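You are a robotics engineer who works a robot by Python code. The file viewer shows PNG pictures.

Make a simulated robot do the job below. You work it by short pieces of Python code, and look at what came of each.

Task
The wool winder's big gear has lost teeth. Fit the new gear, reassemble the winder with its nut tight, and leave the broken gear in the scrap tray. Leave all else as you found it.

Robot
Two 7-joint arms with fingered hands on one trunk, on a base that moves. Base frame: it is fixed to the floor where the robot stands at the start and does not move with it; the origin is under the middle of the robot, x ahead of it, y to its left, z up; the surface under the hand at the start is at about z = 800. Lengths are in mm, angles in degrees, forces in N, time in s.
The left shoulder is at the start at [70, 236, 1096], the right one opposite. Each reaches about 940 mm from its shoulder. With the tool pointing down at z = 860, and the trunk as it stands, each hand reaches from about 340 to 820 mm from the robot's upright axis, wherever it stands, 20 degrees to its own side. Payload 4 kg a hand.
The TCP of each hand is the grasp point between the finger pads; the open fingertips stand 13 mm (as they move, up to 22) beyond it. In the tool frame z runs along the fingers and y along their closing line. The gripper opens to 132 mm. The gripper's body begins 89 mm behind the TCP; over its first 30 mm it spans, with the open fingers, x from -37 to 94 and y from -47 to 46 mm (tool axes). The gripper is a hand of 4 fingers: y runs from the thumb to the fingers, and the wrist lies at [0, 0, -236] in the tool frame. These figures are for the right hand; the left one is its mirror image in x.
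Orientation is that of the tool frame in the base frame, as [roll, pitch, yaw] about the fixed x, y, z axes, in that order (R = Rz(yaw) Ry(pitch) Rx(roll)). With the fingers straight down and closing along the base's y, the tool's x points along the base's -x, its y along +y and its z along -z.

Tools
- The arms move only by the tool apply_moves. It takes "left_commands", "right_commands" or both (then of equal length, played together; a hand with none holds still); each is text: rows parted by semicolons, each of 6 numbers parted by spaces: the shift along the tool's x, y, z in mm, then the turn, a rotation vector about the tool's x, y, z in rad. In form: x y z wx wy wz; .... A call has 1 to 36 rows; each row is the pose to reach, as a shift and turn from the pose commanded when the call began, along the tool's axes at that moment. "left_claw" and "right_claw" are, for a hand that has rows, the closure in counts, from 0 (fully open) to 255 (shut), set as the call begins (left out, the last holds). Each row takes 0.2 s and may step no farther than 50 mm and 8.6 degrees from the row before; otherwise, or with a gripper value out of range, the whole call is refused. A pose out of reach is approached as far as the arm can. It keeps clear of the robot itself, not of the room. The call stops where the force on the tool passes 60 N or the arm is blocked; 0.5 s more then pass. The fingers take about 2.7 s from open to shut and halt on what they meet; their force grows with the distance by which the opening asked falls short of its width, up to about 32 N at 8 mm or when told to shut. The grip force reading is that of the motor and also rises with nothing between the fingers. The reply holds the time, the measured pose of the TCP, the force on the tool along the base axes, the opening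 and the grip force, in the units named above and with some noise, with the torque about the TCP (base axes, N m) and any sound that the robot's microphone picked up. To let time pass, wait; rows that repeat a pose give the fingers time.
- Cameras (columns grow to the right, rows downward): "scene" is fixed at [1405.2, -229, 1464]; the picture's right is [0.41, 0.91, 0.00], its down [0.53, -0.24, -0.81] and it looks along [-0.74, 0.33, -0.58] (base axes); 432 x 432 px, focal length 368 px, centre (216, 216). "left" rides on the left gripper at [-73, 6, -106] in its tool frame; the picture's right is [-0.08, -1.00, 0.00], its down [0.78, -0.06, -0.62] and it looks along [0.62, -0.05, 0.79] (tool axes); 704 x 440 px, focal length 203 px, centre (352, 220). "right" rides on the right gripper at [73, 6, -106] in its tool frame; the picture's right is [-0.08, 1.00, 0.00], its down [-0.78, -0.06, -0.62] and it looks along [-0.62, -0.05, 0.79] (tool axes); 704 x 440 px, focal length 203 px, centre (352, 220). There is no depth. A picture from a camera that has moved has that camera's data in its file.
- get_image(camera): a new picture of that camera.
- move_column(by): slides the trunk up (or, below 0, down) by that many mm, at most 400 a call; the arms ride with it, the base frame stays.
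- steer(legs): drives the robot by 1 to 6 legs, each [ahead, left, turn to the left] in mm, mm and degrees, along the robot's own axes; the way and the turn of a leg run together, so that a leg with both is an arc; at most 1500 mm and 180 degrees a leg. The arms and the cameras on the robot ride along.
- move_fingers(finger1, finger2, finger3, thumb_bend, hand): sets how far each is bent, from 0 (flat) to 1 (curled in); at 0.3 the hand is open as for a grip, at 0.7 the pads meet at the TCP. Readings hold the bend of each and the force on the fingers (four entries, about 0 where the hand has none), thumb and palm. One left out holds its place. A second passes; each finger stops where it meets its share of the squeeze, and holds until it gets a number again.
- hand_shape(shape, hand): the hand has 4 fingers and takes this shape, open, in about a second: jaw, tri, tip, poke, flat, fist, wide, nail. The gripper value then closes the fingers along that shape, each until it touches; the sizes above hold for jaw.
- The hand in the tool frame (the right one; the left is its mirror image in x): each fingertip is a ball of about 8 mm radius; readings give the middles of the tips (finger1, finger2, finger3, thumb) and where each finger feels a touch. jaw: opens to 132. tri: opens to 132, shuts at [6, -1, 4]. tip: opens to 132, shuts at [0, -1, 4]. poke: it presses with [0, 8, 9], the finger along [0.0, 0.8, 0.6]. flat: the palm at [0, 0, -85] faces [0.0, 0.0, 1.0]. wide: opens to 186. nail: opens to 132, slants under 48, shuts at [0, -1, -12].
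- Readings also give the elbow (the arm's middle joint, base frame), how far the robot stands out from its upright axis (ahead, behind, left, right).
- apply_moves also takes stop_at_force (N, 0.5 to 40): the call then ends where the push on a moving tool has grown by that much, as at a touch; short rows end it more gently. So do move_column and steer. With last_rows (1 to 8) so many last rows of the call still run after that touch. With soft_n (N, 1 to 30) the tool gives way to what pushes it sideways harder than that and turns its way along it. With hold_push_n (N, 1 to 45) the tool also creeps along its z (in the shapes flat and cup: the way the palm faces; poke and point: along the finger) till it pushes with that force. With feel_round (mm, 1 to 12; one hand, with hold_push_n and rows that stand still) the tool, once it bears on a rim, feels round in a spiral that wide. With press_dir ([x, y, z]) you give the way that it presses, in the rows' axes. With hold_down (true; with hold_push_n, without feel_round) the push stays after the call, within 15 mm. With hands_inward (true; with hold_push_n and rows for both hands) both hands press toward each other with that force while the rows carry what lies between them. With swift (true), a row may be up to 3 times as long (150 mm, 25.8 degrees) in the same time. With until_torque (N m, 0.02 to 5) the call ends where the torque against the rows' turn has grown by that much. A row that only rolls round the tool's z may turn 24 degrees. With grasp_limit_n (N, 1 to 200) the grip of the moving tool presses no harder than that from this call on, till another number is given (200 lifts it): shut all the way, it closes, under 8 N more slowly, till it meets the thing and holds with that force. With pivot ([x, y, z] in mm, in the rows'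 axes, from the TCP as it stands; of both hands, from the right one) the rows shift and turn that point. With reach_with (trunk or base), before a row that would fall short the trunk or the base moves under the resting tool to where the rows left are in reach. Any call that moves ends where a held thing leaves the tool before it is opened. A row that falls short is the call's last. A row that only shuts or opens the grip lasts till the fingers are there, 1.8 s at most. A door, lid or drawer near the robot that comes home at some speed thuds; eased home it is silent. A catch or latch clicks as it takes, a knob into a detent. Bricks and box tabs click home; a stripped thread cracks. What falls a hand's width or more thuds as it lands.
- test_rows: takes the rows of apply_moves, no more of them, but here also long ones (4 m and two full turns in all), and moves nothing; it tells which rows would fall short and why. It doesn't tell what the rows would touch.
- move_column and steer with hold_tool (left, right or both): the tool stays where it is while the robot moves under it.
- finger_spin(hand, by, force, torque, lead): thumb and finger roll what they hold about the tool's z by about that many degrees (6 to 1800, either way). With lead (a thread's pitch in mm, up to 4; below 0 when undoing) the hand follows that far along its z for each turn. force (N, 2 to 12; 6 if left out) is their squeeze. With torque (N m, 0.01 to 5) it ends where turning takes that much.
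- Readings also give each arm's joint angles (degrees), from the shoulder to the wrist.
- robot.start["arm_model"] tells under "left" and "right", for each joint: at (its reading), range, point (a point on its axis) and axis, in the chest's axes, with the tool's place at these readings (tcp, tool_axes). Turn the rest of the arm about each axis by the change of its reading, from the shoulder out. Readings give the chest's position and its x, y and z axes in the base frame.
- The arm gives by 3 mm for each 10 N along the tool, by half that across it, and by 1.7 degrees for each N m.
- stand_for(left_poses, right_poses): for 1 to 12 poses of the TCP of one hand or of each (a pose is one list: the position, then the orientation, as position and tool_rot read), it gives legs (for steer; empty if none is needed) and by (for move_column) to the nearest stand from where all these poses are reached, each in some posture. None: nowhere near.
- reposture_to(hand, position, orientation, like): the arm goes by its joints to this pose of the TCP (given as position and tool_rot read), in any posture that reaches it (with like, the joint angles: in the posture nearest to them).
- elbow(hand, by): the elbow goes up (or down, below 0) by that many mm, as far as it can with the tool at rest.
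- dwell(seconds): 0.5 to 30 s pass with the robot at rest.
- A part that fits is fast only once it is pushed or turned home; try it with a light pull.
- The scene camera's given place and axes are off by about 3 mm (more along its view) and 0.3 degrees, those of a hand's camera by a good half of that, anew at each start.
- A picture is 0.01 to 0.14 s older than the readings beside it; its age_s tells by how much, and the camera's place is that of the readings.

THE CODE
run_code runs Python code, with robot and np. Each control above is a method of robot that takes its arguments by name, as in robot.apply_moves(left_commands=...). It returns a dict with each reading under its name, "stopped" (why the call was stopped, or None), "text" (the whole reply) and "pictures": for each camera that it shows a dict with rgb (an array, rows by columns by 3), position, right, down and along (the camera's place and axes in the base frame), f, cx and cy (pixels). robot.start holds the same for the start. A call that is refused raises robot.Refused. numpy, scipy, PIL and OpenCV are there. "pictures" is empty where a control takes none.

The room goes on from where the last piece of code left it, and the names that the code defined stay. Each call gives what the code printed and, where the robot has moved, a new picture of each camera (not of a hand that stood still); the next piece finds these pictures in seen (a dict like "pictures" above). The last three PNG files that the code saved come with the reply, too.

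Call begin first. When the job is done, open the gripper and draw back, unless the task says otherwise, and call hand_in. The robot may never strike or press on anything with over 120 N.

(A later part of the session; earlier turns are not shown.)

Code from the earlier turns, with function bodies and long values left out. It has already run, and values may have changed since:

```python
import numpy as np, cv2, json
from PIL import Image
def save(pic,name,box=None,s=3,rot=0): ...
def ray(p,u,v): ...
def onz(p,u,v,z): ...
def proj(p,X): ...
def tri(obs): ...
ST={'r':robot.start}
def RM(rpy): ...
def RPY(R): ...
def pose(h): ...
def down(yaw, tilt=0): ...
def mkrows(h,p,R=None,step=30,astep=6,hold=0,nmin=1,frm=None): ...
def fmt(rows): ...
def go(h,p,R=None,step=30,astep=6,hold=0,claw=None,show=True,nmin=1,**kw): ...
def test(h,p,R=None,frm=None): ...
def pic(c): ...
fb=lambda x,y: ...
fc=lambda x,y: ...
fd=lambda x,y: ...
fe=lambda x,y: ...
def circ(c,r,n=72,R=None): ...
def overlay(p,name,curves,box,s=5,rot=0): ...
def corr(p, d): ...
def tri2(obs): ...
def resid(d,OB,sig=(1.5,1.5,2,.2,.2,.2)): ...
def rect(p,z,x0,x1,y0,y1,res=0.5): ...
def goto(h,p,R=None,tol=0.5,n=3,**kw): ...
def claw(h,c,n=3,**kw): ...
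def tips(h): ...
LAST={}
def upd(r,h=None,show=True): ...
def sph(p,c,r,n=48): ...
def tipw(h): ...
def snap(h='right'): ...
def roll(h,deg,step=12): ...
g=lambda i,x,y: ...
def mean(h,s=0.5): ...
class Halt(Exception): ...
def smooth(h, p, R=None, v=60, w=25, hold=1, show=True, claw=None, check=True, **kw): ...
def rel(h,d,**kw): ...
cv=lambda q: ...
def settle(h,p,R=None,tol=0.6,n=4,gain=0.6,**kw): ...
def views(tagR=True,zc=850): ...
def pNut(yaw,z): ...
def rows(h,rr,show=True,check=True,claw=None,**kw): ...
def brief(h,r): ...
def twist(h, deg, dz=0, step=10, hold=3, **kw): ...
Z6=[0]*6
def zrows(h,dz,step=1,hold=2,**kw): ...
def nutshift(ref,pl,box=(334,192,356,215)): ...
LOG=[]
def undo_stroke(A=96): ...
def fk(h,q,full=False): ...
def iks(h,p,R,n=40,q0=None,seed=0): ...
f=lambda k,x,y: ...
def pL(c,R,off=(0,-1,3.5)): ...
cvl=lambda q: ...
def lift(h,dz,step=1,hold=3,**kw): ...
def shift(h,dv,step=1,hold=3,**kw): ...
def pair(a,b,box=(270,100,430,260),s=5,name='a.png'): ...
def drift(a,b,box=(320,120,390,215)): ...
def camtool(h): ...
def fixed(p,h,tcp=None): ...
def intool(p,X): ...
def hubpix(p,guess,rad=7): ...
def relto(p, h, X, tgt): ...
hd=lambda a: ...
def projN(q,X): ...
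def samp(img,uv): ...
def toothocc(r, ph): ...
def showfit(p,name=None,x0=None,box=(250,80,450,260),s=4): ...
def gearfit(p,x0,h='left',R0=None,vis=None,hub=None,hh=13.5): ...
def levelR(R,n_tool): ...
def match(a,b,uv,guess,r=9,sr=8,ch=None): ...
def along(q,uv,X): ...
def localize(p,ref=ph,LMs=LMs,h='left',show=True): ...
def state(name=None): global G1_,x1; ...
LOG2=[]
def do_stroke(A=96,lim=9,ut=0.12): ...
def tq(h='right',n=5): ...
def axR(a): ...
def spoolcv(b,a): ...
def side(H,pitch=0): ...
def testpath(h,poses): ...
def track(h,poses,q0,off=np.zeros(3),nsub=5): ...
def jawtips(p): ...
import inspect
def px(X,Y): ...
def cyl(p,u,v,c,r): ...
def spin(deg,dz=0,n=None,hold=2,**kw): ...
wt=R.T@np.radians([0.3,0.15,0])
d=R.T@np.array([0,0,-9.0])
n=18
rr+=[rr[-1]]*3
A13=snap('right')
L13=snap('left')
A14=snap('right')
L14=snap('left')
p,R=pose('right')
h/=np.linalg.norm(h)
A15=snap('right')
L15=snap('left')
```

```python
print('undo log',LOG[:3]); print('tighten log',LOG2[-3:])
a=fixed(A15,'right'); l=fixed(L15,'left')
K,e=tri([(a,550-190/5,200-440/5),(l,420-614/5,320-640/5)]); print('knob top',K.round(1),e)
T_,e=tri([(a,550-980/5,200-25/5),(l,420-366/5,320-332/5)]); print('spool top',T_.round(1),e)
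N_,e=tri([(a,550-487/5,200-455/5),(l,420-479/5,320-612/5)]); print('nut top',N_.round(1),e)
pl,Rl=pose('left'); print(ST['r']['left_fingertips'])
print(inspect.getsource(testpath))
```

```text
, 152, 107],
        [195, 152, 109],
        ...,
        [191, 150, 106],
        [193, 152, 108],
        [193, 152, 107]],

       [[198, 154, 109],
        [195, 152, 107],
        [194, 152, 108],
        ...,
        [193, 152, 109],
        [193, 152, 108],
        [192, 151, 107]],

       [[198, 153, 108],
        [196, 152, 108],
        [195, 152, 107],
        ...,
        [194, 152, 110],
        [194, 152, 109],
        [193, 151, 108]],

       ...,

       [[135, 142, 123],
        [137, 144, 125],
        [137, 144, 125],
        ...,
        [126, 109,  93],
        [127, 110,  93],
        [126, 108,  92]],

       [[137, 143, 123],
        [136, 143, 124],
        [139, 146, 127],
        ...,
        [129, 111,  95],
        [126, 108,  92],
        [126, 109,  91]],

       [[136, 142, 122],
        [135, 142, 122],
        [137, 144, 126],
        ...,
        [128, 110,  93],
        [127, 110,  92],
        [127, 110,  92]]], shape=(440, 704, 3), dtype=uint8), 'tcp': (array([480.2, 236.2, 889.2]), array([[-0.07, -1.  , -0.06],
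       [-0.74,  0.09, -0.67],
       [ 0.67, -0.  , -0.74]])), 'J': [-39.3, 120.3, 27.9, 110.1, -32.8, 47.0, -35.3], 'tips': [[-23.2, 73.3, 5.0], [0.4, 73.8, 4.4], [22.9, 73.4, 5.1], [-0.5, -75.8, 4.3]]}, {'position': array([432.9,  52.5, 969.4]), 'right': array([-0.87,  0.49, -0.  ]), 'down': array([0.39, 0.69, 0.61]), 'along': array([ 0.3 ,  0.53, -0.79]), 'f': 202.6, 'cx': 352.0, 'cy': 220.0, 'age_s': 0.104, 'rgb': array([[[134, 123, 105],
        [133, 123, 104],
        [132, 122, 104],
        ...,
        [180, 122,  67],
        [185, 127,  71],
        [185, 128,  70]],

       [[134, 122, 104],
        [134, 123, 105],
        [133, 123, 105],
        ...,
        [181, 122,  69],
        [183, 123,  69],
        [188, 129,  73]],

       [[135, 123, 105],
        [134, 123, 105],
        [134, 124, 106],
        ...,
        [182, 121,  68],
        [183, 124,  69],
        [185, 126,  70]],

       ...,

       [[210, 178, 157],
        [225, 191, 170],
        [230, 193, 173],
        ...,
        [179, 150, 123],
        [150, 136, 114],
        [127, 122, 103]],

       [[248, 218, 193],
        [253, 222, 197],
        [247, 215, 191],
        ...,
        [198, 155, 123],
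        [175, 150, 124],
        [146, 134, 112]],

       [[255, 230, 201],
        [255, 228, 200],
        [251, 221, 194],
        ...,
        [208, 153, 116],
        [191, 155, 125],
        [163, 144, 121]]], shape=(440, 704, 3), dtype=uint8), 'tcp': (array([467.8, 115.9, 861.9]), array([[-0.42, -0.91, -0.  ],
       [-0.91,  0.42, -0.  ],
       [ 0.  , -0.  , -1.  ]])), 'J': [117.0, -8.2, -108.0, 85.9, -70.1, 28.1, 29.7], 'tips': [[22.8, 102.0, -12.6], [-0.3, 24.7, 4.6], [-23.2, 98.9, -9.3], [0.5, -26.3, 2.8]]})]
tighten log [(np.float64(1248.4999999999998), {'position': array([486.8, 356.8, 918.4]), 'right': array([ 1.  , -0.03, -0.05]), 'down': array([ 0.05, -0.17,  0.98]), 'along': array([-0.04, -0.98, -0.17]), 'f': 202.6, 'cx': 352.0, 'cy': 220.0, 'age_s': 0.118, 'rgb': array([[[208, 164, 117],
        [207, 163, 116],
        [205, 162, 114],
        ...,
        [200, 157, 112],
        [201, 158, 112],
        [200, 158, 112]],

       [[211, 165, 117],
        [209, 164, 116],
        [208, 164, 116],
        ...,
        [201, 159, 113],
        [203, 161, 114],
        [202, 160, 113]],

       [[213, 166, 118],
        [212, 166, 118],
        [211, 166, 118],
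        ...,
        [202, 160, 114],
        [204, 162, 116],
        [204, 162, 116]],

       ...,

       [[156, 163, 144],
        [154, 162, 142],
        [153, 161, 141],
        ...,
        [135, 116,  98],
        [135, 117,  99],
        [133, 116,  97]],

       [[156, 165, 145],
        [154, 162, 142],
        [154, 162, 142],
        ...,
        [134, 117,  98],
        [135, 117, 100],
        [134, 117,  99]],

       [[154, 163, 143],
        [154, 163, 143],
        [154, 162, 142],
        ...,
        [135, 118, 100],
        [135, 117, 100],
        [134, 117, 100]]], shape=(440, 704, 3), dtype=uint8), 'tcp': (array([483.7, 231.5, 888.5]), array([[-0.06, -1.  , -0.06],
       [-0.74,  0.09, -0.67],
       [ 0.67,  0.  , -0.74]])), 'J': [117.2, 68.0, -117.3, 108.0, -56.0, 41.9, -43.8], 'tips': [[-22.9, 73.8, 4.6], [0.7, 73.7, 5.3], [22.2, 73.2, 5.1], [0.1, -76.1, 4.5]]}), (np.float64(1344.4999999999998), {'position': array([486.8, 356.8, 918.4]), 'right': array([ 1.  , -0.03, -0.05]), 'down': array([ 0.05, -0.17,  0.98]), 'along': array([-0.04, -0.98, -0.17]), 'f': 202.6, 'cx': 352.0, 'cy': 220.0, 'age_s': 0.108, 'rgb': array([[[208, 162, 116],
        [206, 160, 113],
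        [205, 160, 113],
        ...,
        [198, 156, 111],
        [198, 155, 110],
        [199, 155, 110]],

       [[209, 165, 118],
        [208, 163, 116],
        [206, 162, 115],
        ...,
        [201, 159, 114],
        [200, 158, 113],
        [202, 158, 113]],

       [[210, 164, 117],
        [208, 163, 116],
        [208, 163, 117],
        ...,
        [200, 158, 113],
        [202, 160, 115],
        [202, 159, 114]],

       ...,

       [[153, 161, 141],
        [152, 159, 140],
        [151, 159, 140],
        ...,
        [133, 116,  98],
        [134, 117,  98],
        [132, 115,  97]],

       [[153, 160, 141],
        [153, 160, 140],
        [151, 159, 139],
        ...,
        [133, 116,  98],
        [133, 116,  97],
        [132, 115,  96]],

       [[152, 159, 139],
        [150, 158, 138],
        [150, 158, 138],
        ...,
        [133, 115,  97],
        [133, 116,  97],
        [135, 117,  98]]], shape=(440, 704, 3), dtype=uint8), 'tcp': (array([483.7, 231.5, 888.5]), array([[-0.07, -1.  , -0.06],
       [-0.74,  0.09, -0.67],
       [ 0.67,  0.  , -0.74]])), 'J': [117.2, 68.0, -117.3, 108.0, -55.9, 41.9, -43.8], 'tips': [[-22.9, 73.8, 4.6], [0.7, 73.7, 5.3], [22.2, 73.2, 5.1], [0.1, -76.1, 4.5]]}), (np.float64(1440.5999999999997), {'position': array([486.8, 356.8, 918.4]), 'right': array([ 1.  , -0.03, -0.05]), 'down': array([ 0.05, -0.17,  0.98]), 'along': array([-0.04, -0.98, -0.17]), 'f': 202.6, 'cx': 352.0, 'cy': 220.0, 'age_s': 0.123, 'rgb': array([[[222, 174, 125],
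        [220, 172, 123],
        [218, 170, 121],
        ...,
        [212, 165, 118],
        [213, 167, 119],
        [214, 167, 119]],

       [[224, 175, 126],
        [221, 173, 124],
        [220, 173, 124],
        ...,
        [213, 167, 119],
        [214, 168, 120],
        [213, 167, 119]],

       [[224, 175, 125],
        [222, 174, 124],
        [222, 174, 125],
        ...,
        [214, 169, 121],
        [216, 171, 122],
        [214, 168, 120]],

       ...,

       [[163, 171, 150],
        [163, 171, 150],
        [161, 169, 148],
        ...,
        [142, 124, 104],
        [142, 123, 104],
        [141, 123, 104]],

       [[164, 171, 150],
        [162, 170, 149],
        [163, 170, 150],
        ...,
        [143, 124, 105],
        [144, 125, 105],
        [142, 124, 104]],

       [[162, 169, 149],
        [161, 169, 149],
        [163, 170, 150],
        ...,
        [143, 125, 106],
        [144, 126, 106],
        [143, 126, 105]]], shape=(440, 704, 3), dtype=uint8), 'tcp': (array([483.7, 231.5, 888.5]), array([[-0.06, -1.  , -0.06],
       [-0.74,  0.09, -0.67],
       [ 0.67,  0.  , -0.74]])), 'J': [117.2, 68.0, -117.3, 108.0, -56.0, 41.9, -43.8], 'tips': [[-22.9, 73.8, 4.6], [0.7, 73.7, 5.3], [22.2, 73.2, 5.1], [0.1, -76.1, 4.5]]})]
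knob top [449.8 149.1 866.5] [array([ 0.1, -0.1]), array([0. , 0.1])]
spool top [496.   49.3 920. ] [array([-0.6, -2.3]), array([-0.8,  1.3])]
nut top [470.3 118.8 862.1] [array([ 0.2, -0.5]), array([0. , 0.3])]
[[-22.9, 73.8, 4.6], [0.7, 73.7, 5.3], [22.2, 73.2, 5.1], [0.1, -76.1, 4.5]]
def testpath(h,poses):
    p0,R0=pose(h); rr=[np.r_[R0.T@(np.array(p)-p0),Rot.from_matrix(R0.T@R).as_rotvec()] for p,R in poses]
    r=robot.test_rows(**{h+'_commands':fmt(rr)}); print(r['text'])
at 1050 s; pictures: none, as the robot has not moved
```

```python
KN=np.array([448.7,146.5,857.]); tg=np.array([0.83,0.56,0])
pl,Rl=pose('left'); off=Rl@np.array([0,-76,4.5])
pA=KN-23*tg-off
testpath('left',[([pA[0],205,895],Rl),([pA[0],pA[1],895],Rl),(pA,Rl),(pA+16*tg,Rl)])
print(pA)
r=smooth('left',[pA[0],205,897],Rl,v=70)
r=smooth('left',[pA[0],pA[1],895],Rl,v=50,stop_at_force=4)
B0=snap('right'); L16=snap('left')
save(B0,'a.png',box=(270,20,650,220),s=3.5,rot=180)
```

```text
every row is in reach
left fingertips at the last pose, as now bent (base frame): [[295.0, 165.0, 842.0], [293.0, 148.0, 857.0], [292.0, 131.0, 872.0], [443.0, 143.0, 858.0]]
[353.76 139.33 860.24]
t=1053.5 left p=[354.0, 206.5, 897.3] rot=[180.0, -42.1, -92.1] F=[-1.0, 0.8, -0.4] T=[0.0, 0.01, -0.01] w=131.6 g=0.1 ff=[0.0, 0.1, 0.0, 0.0, 0.1, 0.0]
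  > left joints allow a turn about the tool's z of: [140.0, -220.0]
t=1057.0 left p=[352.9, 137.6, 896.0] rot=[180.0, -42.1, -92.1] F=[0.1, -0.3, 0.1] T=[0.0, 0.01, 0.02] w=131.6 g=0.1 ff=[0.0, 0.0, 0.1, 0.1, 0.0, 0.0]
  > left joints allow a turn about the tool's z of: [150.0, -210.0]
at 1058 s; pictures: scene, left, a.png
```

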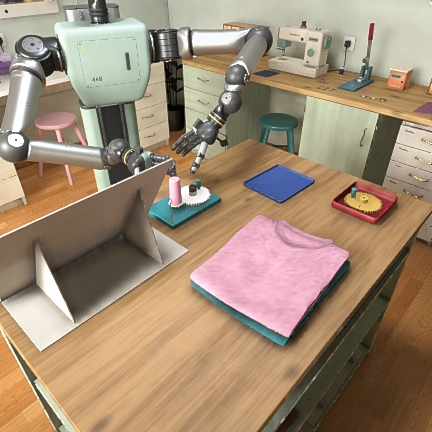

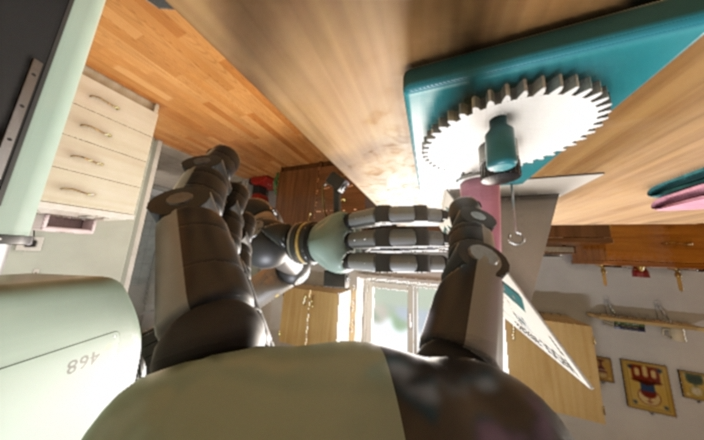

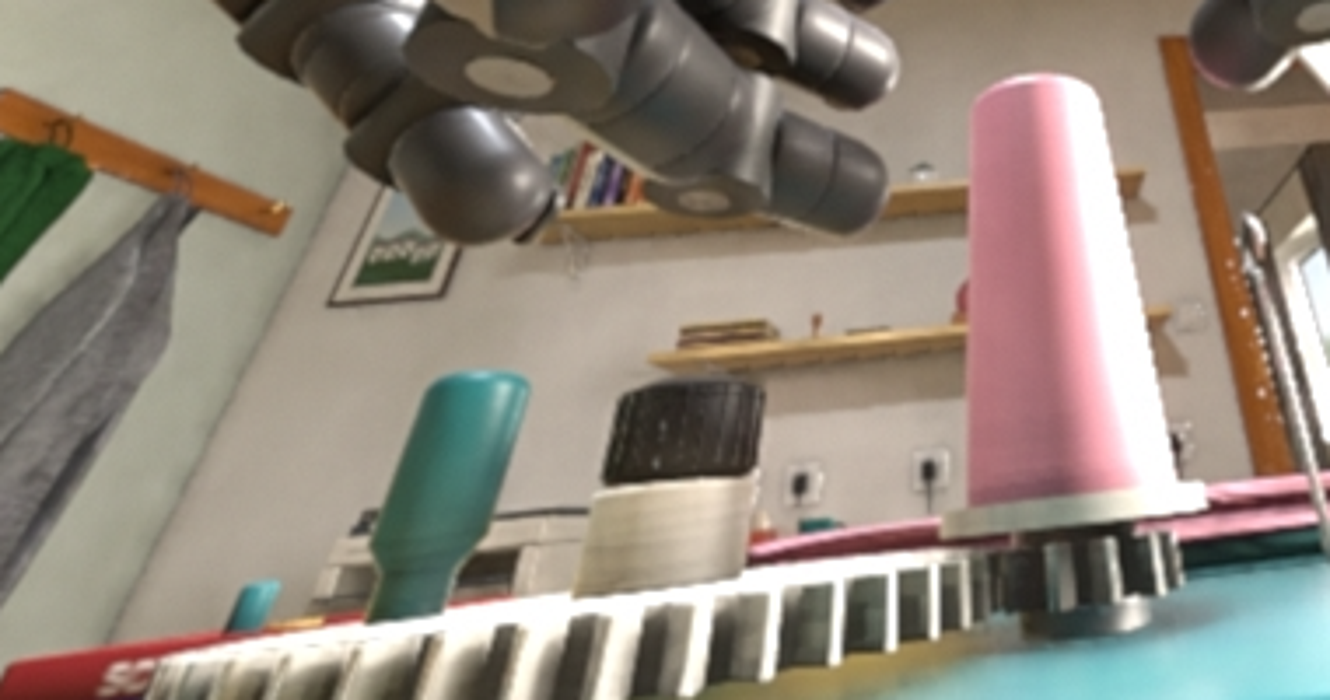

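```python
r=lift('left',-35,step=2.5,hold=2,stop_at_force=3)
seq=[snap('right')]
for dd in (8,2,2,2,2):
    r=shift('left',dd*tg,step=1,hold=2,stop_at_force=3,check=False)
    seq.append(snap('right'))
    if r.get('stopped'): break
ims=[np.array(Image.fromarray(q['rgb']).crop((295,20,575,120)).resize((1120,400),Image.BICUBIC).rotate(180)) for q in seq]
Image.fromarray(np.vstack(ims[:3])).save('a.png'); Image.fromarray(np.vstack(ims[3:])).save('b.png') if len(ims)>3 else None
```

```text
l t=1061.3 p=[352.4, 138.2, 860.4] rp=[-179.9, -42.1] yaw=87.9 F=[0.09, -0.48, -0.15]m T=[0.01, -0.01, -0.01] w=131.6 ff=[0.0, 0.1, 0.0, 0.0] touch=[]  
l t=1064.2 p=[359.9, 143.1, 859.6] rp=[-179.9, -42.2] yaw=87.8 F=[-0.16, -0.31, 0.42]m T=[-0.01, 0.01, 0.03] w=131.6 ff=[0.1, 0.0, 0.0, 0.3] touch=[]  
l t=1066.0 p=[361.4, 144.3, 858.4] rp=[179.9, -42.1] yaw=87.9 F=[-0.62, -0.31, -0.25]m T=[0.0, 0.0, 0.01] w=131.6 ff=[0.1, 0.0, 0.0, 0.2] touch=[]  
l t=1067.7 p=[363.1, 143.6, 859.2] rp=[-180.0, -42.0] yaw=87.7 F=[-0.68, -0.19, 0.06]m T=[0.0, 0.01, -0.03] w=131.6 ff=[0.1, 0.1, 0.0, 0.5] touch=[[-5.8, -83.2, 2.1]]  
l t=1069.5 p=[364.3, 145.5, 861.1] rp=[-179.9, -42.1] yaw=87.9 F=[-0.62, -0.07, -0.33]m T=[-0.01, 0.03, -0.02] w=131.0 ff=[0.0, 0.0, 0.0, 0.6] touch=[[-6.1, -84.8, 1.7]]  
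l t=1071.3 p=[366.0, 147.4, 860.8] rp=[-179.9, -42.1] yaw=87.7 F=[-0.32, -0.73, -0.14]m T=[-0.01, -0.01, -0.02] w=131.8 ff=[0.1, 0.1, 0.1, 0.5] touch=[[-6.3, -83.6, 1.8]]
at 1072 s; pictures: scene, left, a.png, b.png
```

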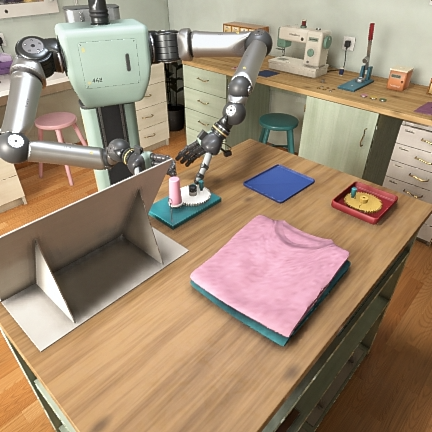

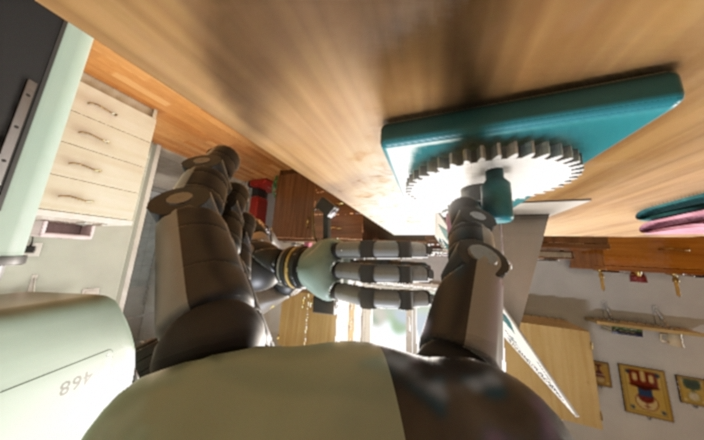

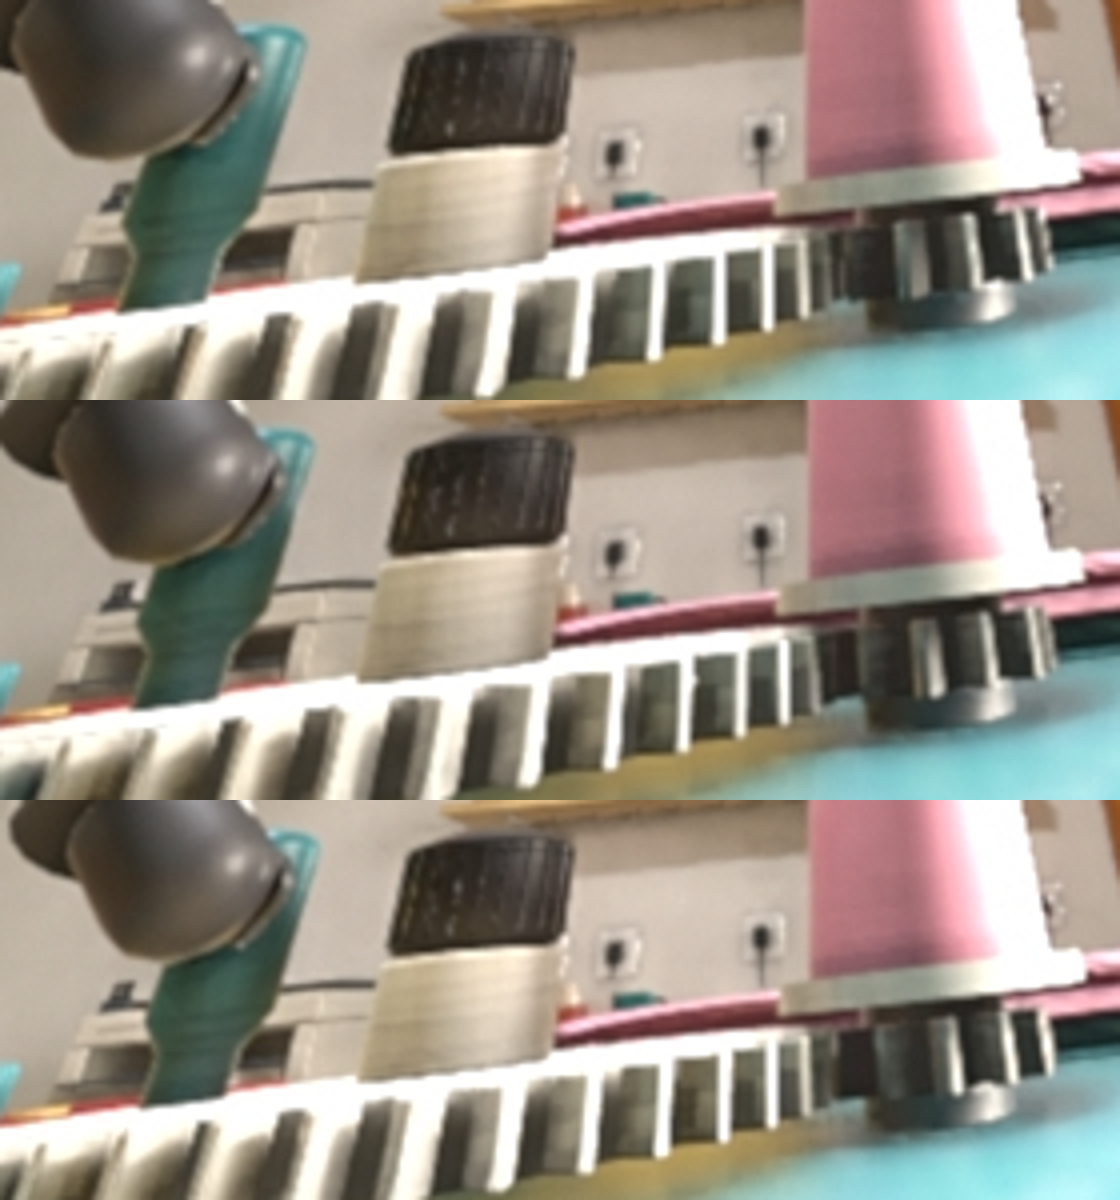

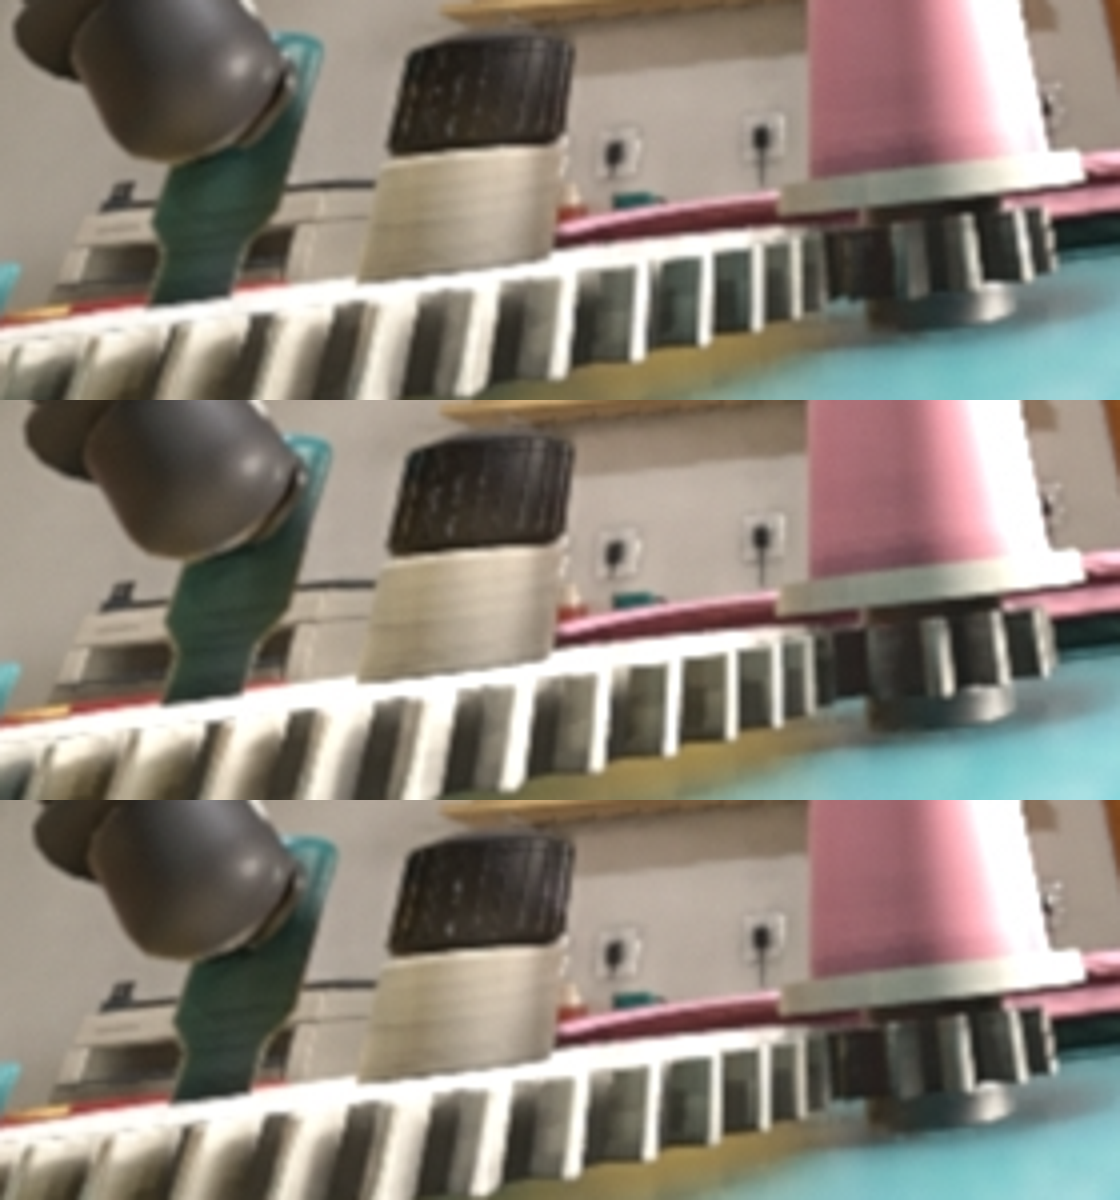

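```python
r=shift('left',-10*tg,step=2,hold=1,stop_at_force=4)
r=lift('left',60,step=4,hold=1,stop_at_force=4)
pl,Rl=pose('left')
r=smooth('left',[380,260,1010],Rl,v=90)
pr,Rr_=pose('right')
r=smooth('right',pr+np.array([-45,-18,25]),Rr_,v=50)
r=smooth('right',[350,-80,1010],Rr_,v=80)
r=rows('right',[Z6]*8,claw=0)
robot.dwell(seconds=2)
E1=snap('left'); E2=snap('right'); sc=pic('scene')
save(sc,'a.png',box=(120,130,432,290),s=4.5)
save(E1,'b.png',s=2,rot=180)
s0=robot.start['pictures']['scene']
Image.fromarray(np.hstack([s0['rgb'],sc['rgb']])).resize((1728,864),Image.BICUBIC).save('c.png')
```

```text
l t=1073.6 p=[358.8, 141.5, 860.2] rp=[180.0, -42.0] yaw=87.9 F=[0.1, 0.6, 0.0] T=[0.02, -0.02, 0.01] w=130.8 ff=[0.0, 0.1, 0.0, 0.1] touch=[]  
l t=1077.0 p=[357.4, 142.1, 919.9] rp=[180.0, -42.0] yaw=87.9 F=[0.2, 0.5, -0.1] T=[0.0, -0.02, 0.0] w=130.8 ff=[0.0, 0.0, 0.0, 0.0] touch=[]  
t=1080.1 left p=[380.5, 261.4, 1010.4] rot=[-179.9, -42.0, -92.1] F=[-0.3, -0.3, 0.2] T=[-0.04, -0.01, -0.03] w=130.8 g=0.0 ff=[0.0, 0.0, 0.0, 0.1, 0.1, 0.0]
  > left joints allow a turn about the tool's z of: [130.0, -220.0]
t=1082.2 right p=[405.0, 14.4, 929.7] rot=[154.6, 87.7, 175.4] F=[0.2, -0.8, 0.1] T=[0.02, 0.03, 0.03] w=53.8 g=0.0 ff=[0.0, 0.0, 0.0, 0.1, 0.1, 0.0]
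  > right joints allow a turn about the tool's z of: [260.0, -100.0]
t=1085.4 right p=[361.6, -64.0, 996.0] rot=[151.8, 87.8, 173.2] F=[0.5, 0.7, -0.5] T=[-0.03, 0.01, 0.0] w=53.8 g=0.2 ff=[0.1, 0.1, 0.0, 0.1, 0.0, 0.1]
  > right hand out of reach, approached as far as the arm can: row 11 (row 11: joint 4 at its end (1 is at the shoulder); short by 9.0 mm and 0.0 degrees)
  > right joints allow a turn about the tool's z of: [250.0, -90.0]
r t=1088.4 p=[361.7, -64.0, 996.0] rp=[152.1, 87.8] yaw=353.3 F=[-0.05, 0.06, 0.05]m T=[0.0, 0.02, 0.0] w=131.7 ff=[0.0, 0.0, 0.0, 0.0] touch=[]
at 1091 s; pictures: scene, right, left, a.png, b.png, c.png
```

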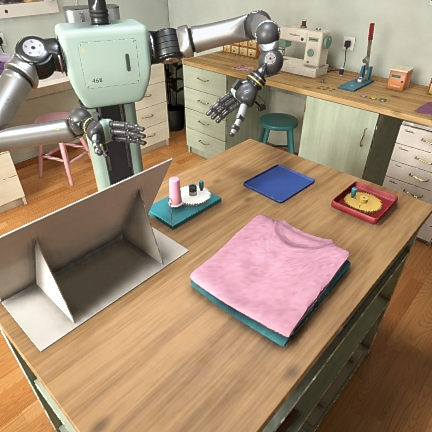

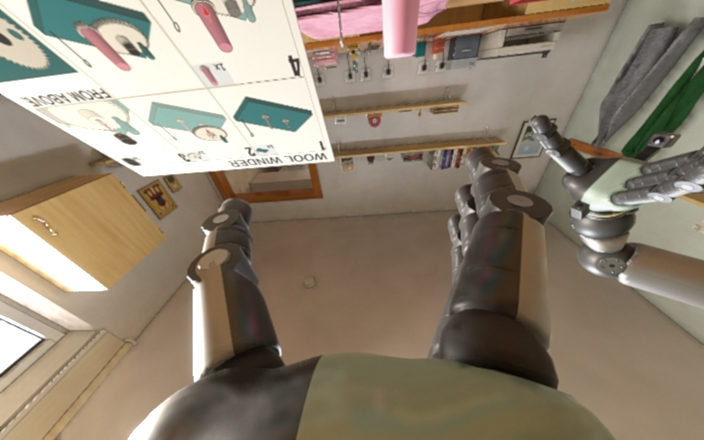

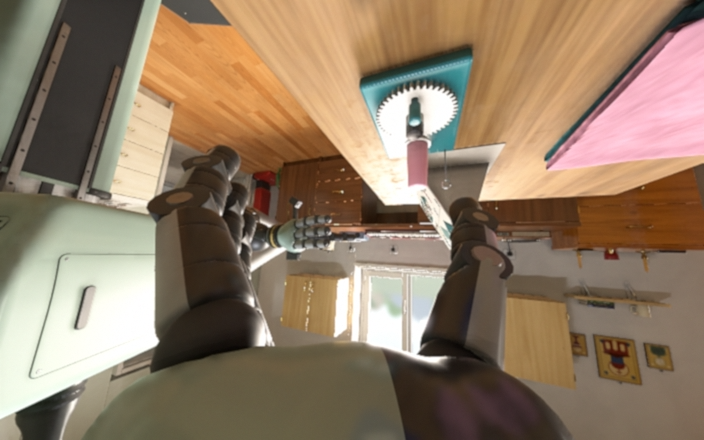

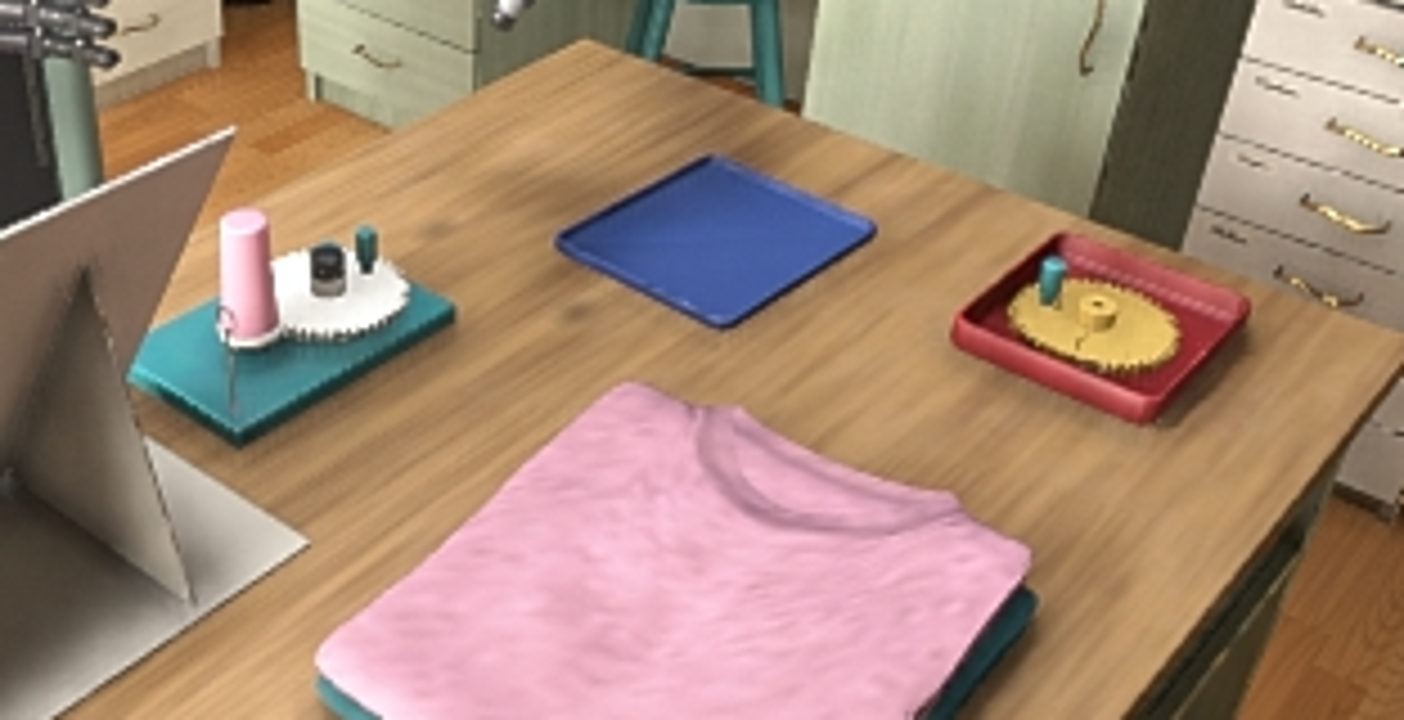

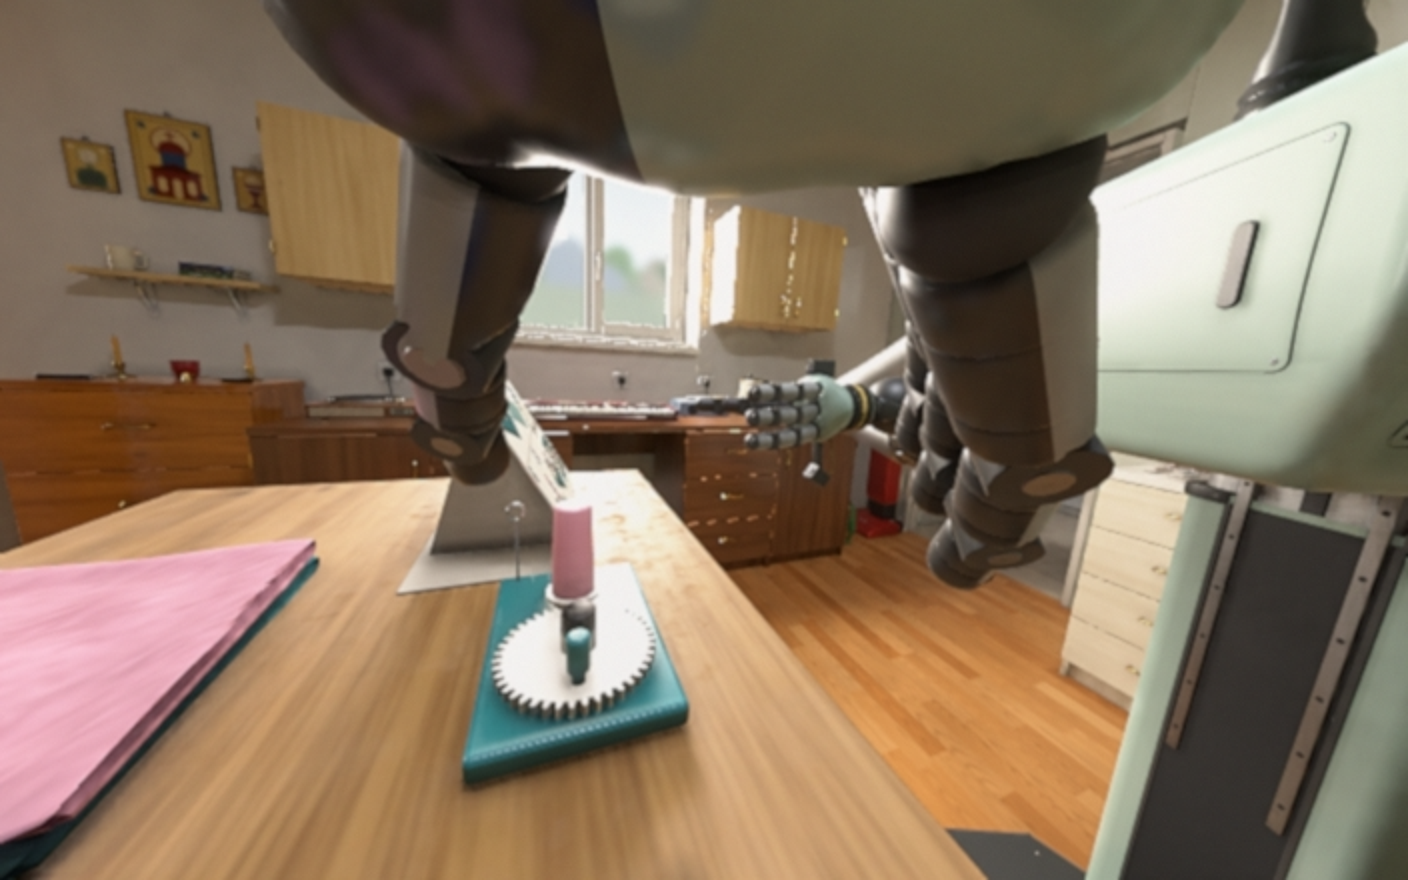

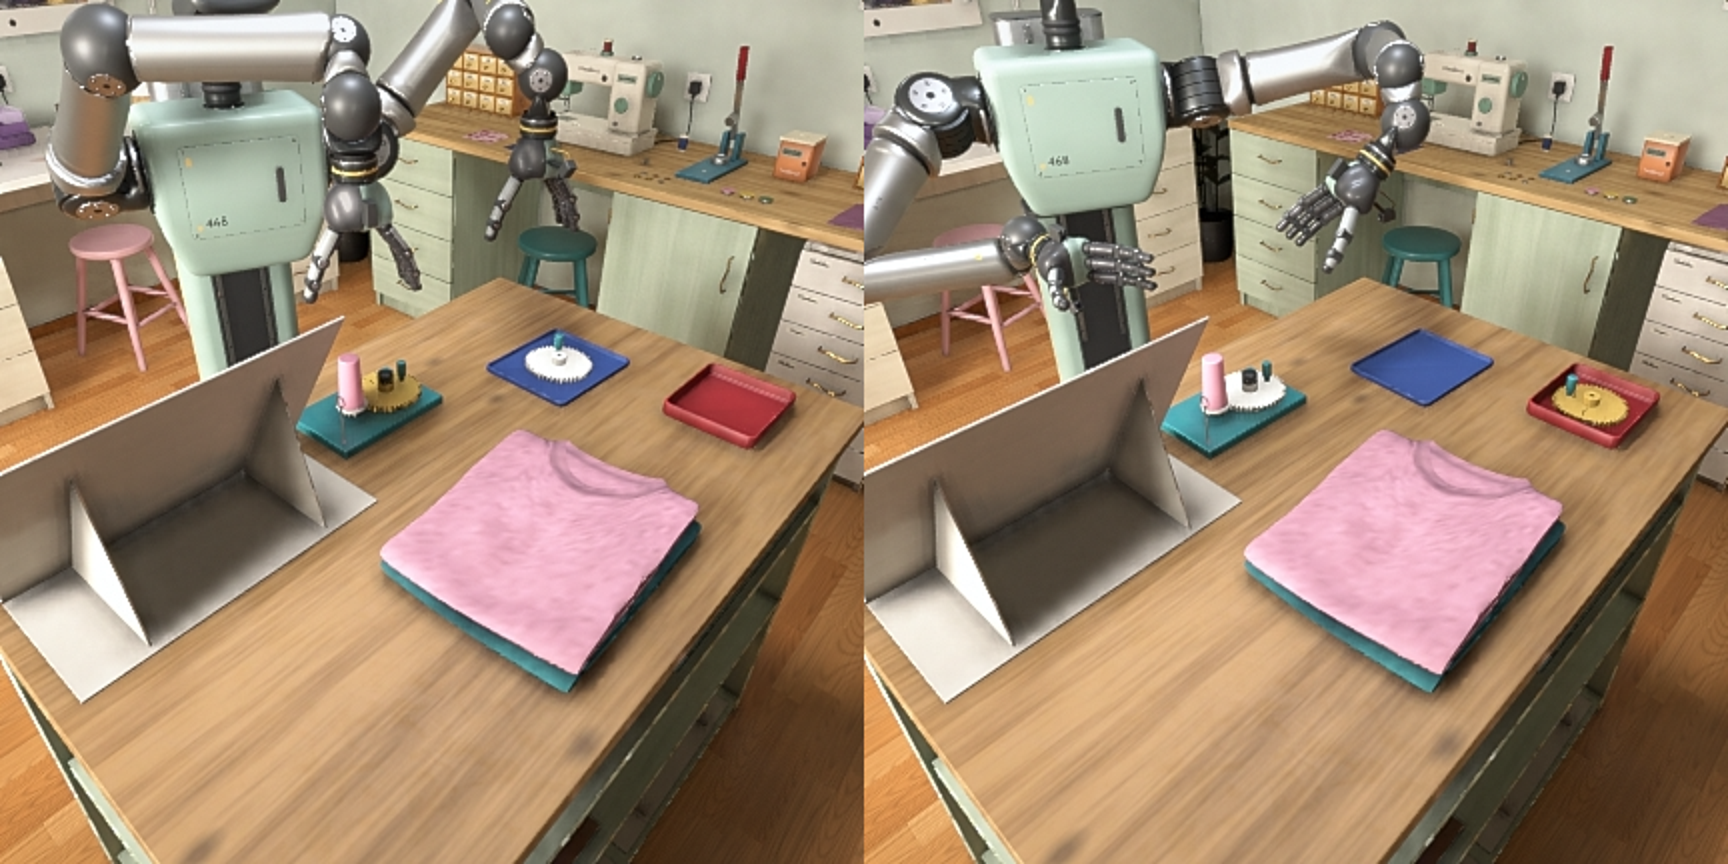

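Request:
hand_in()

```text
Handed in.
```

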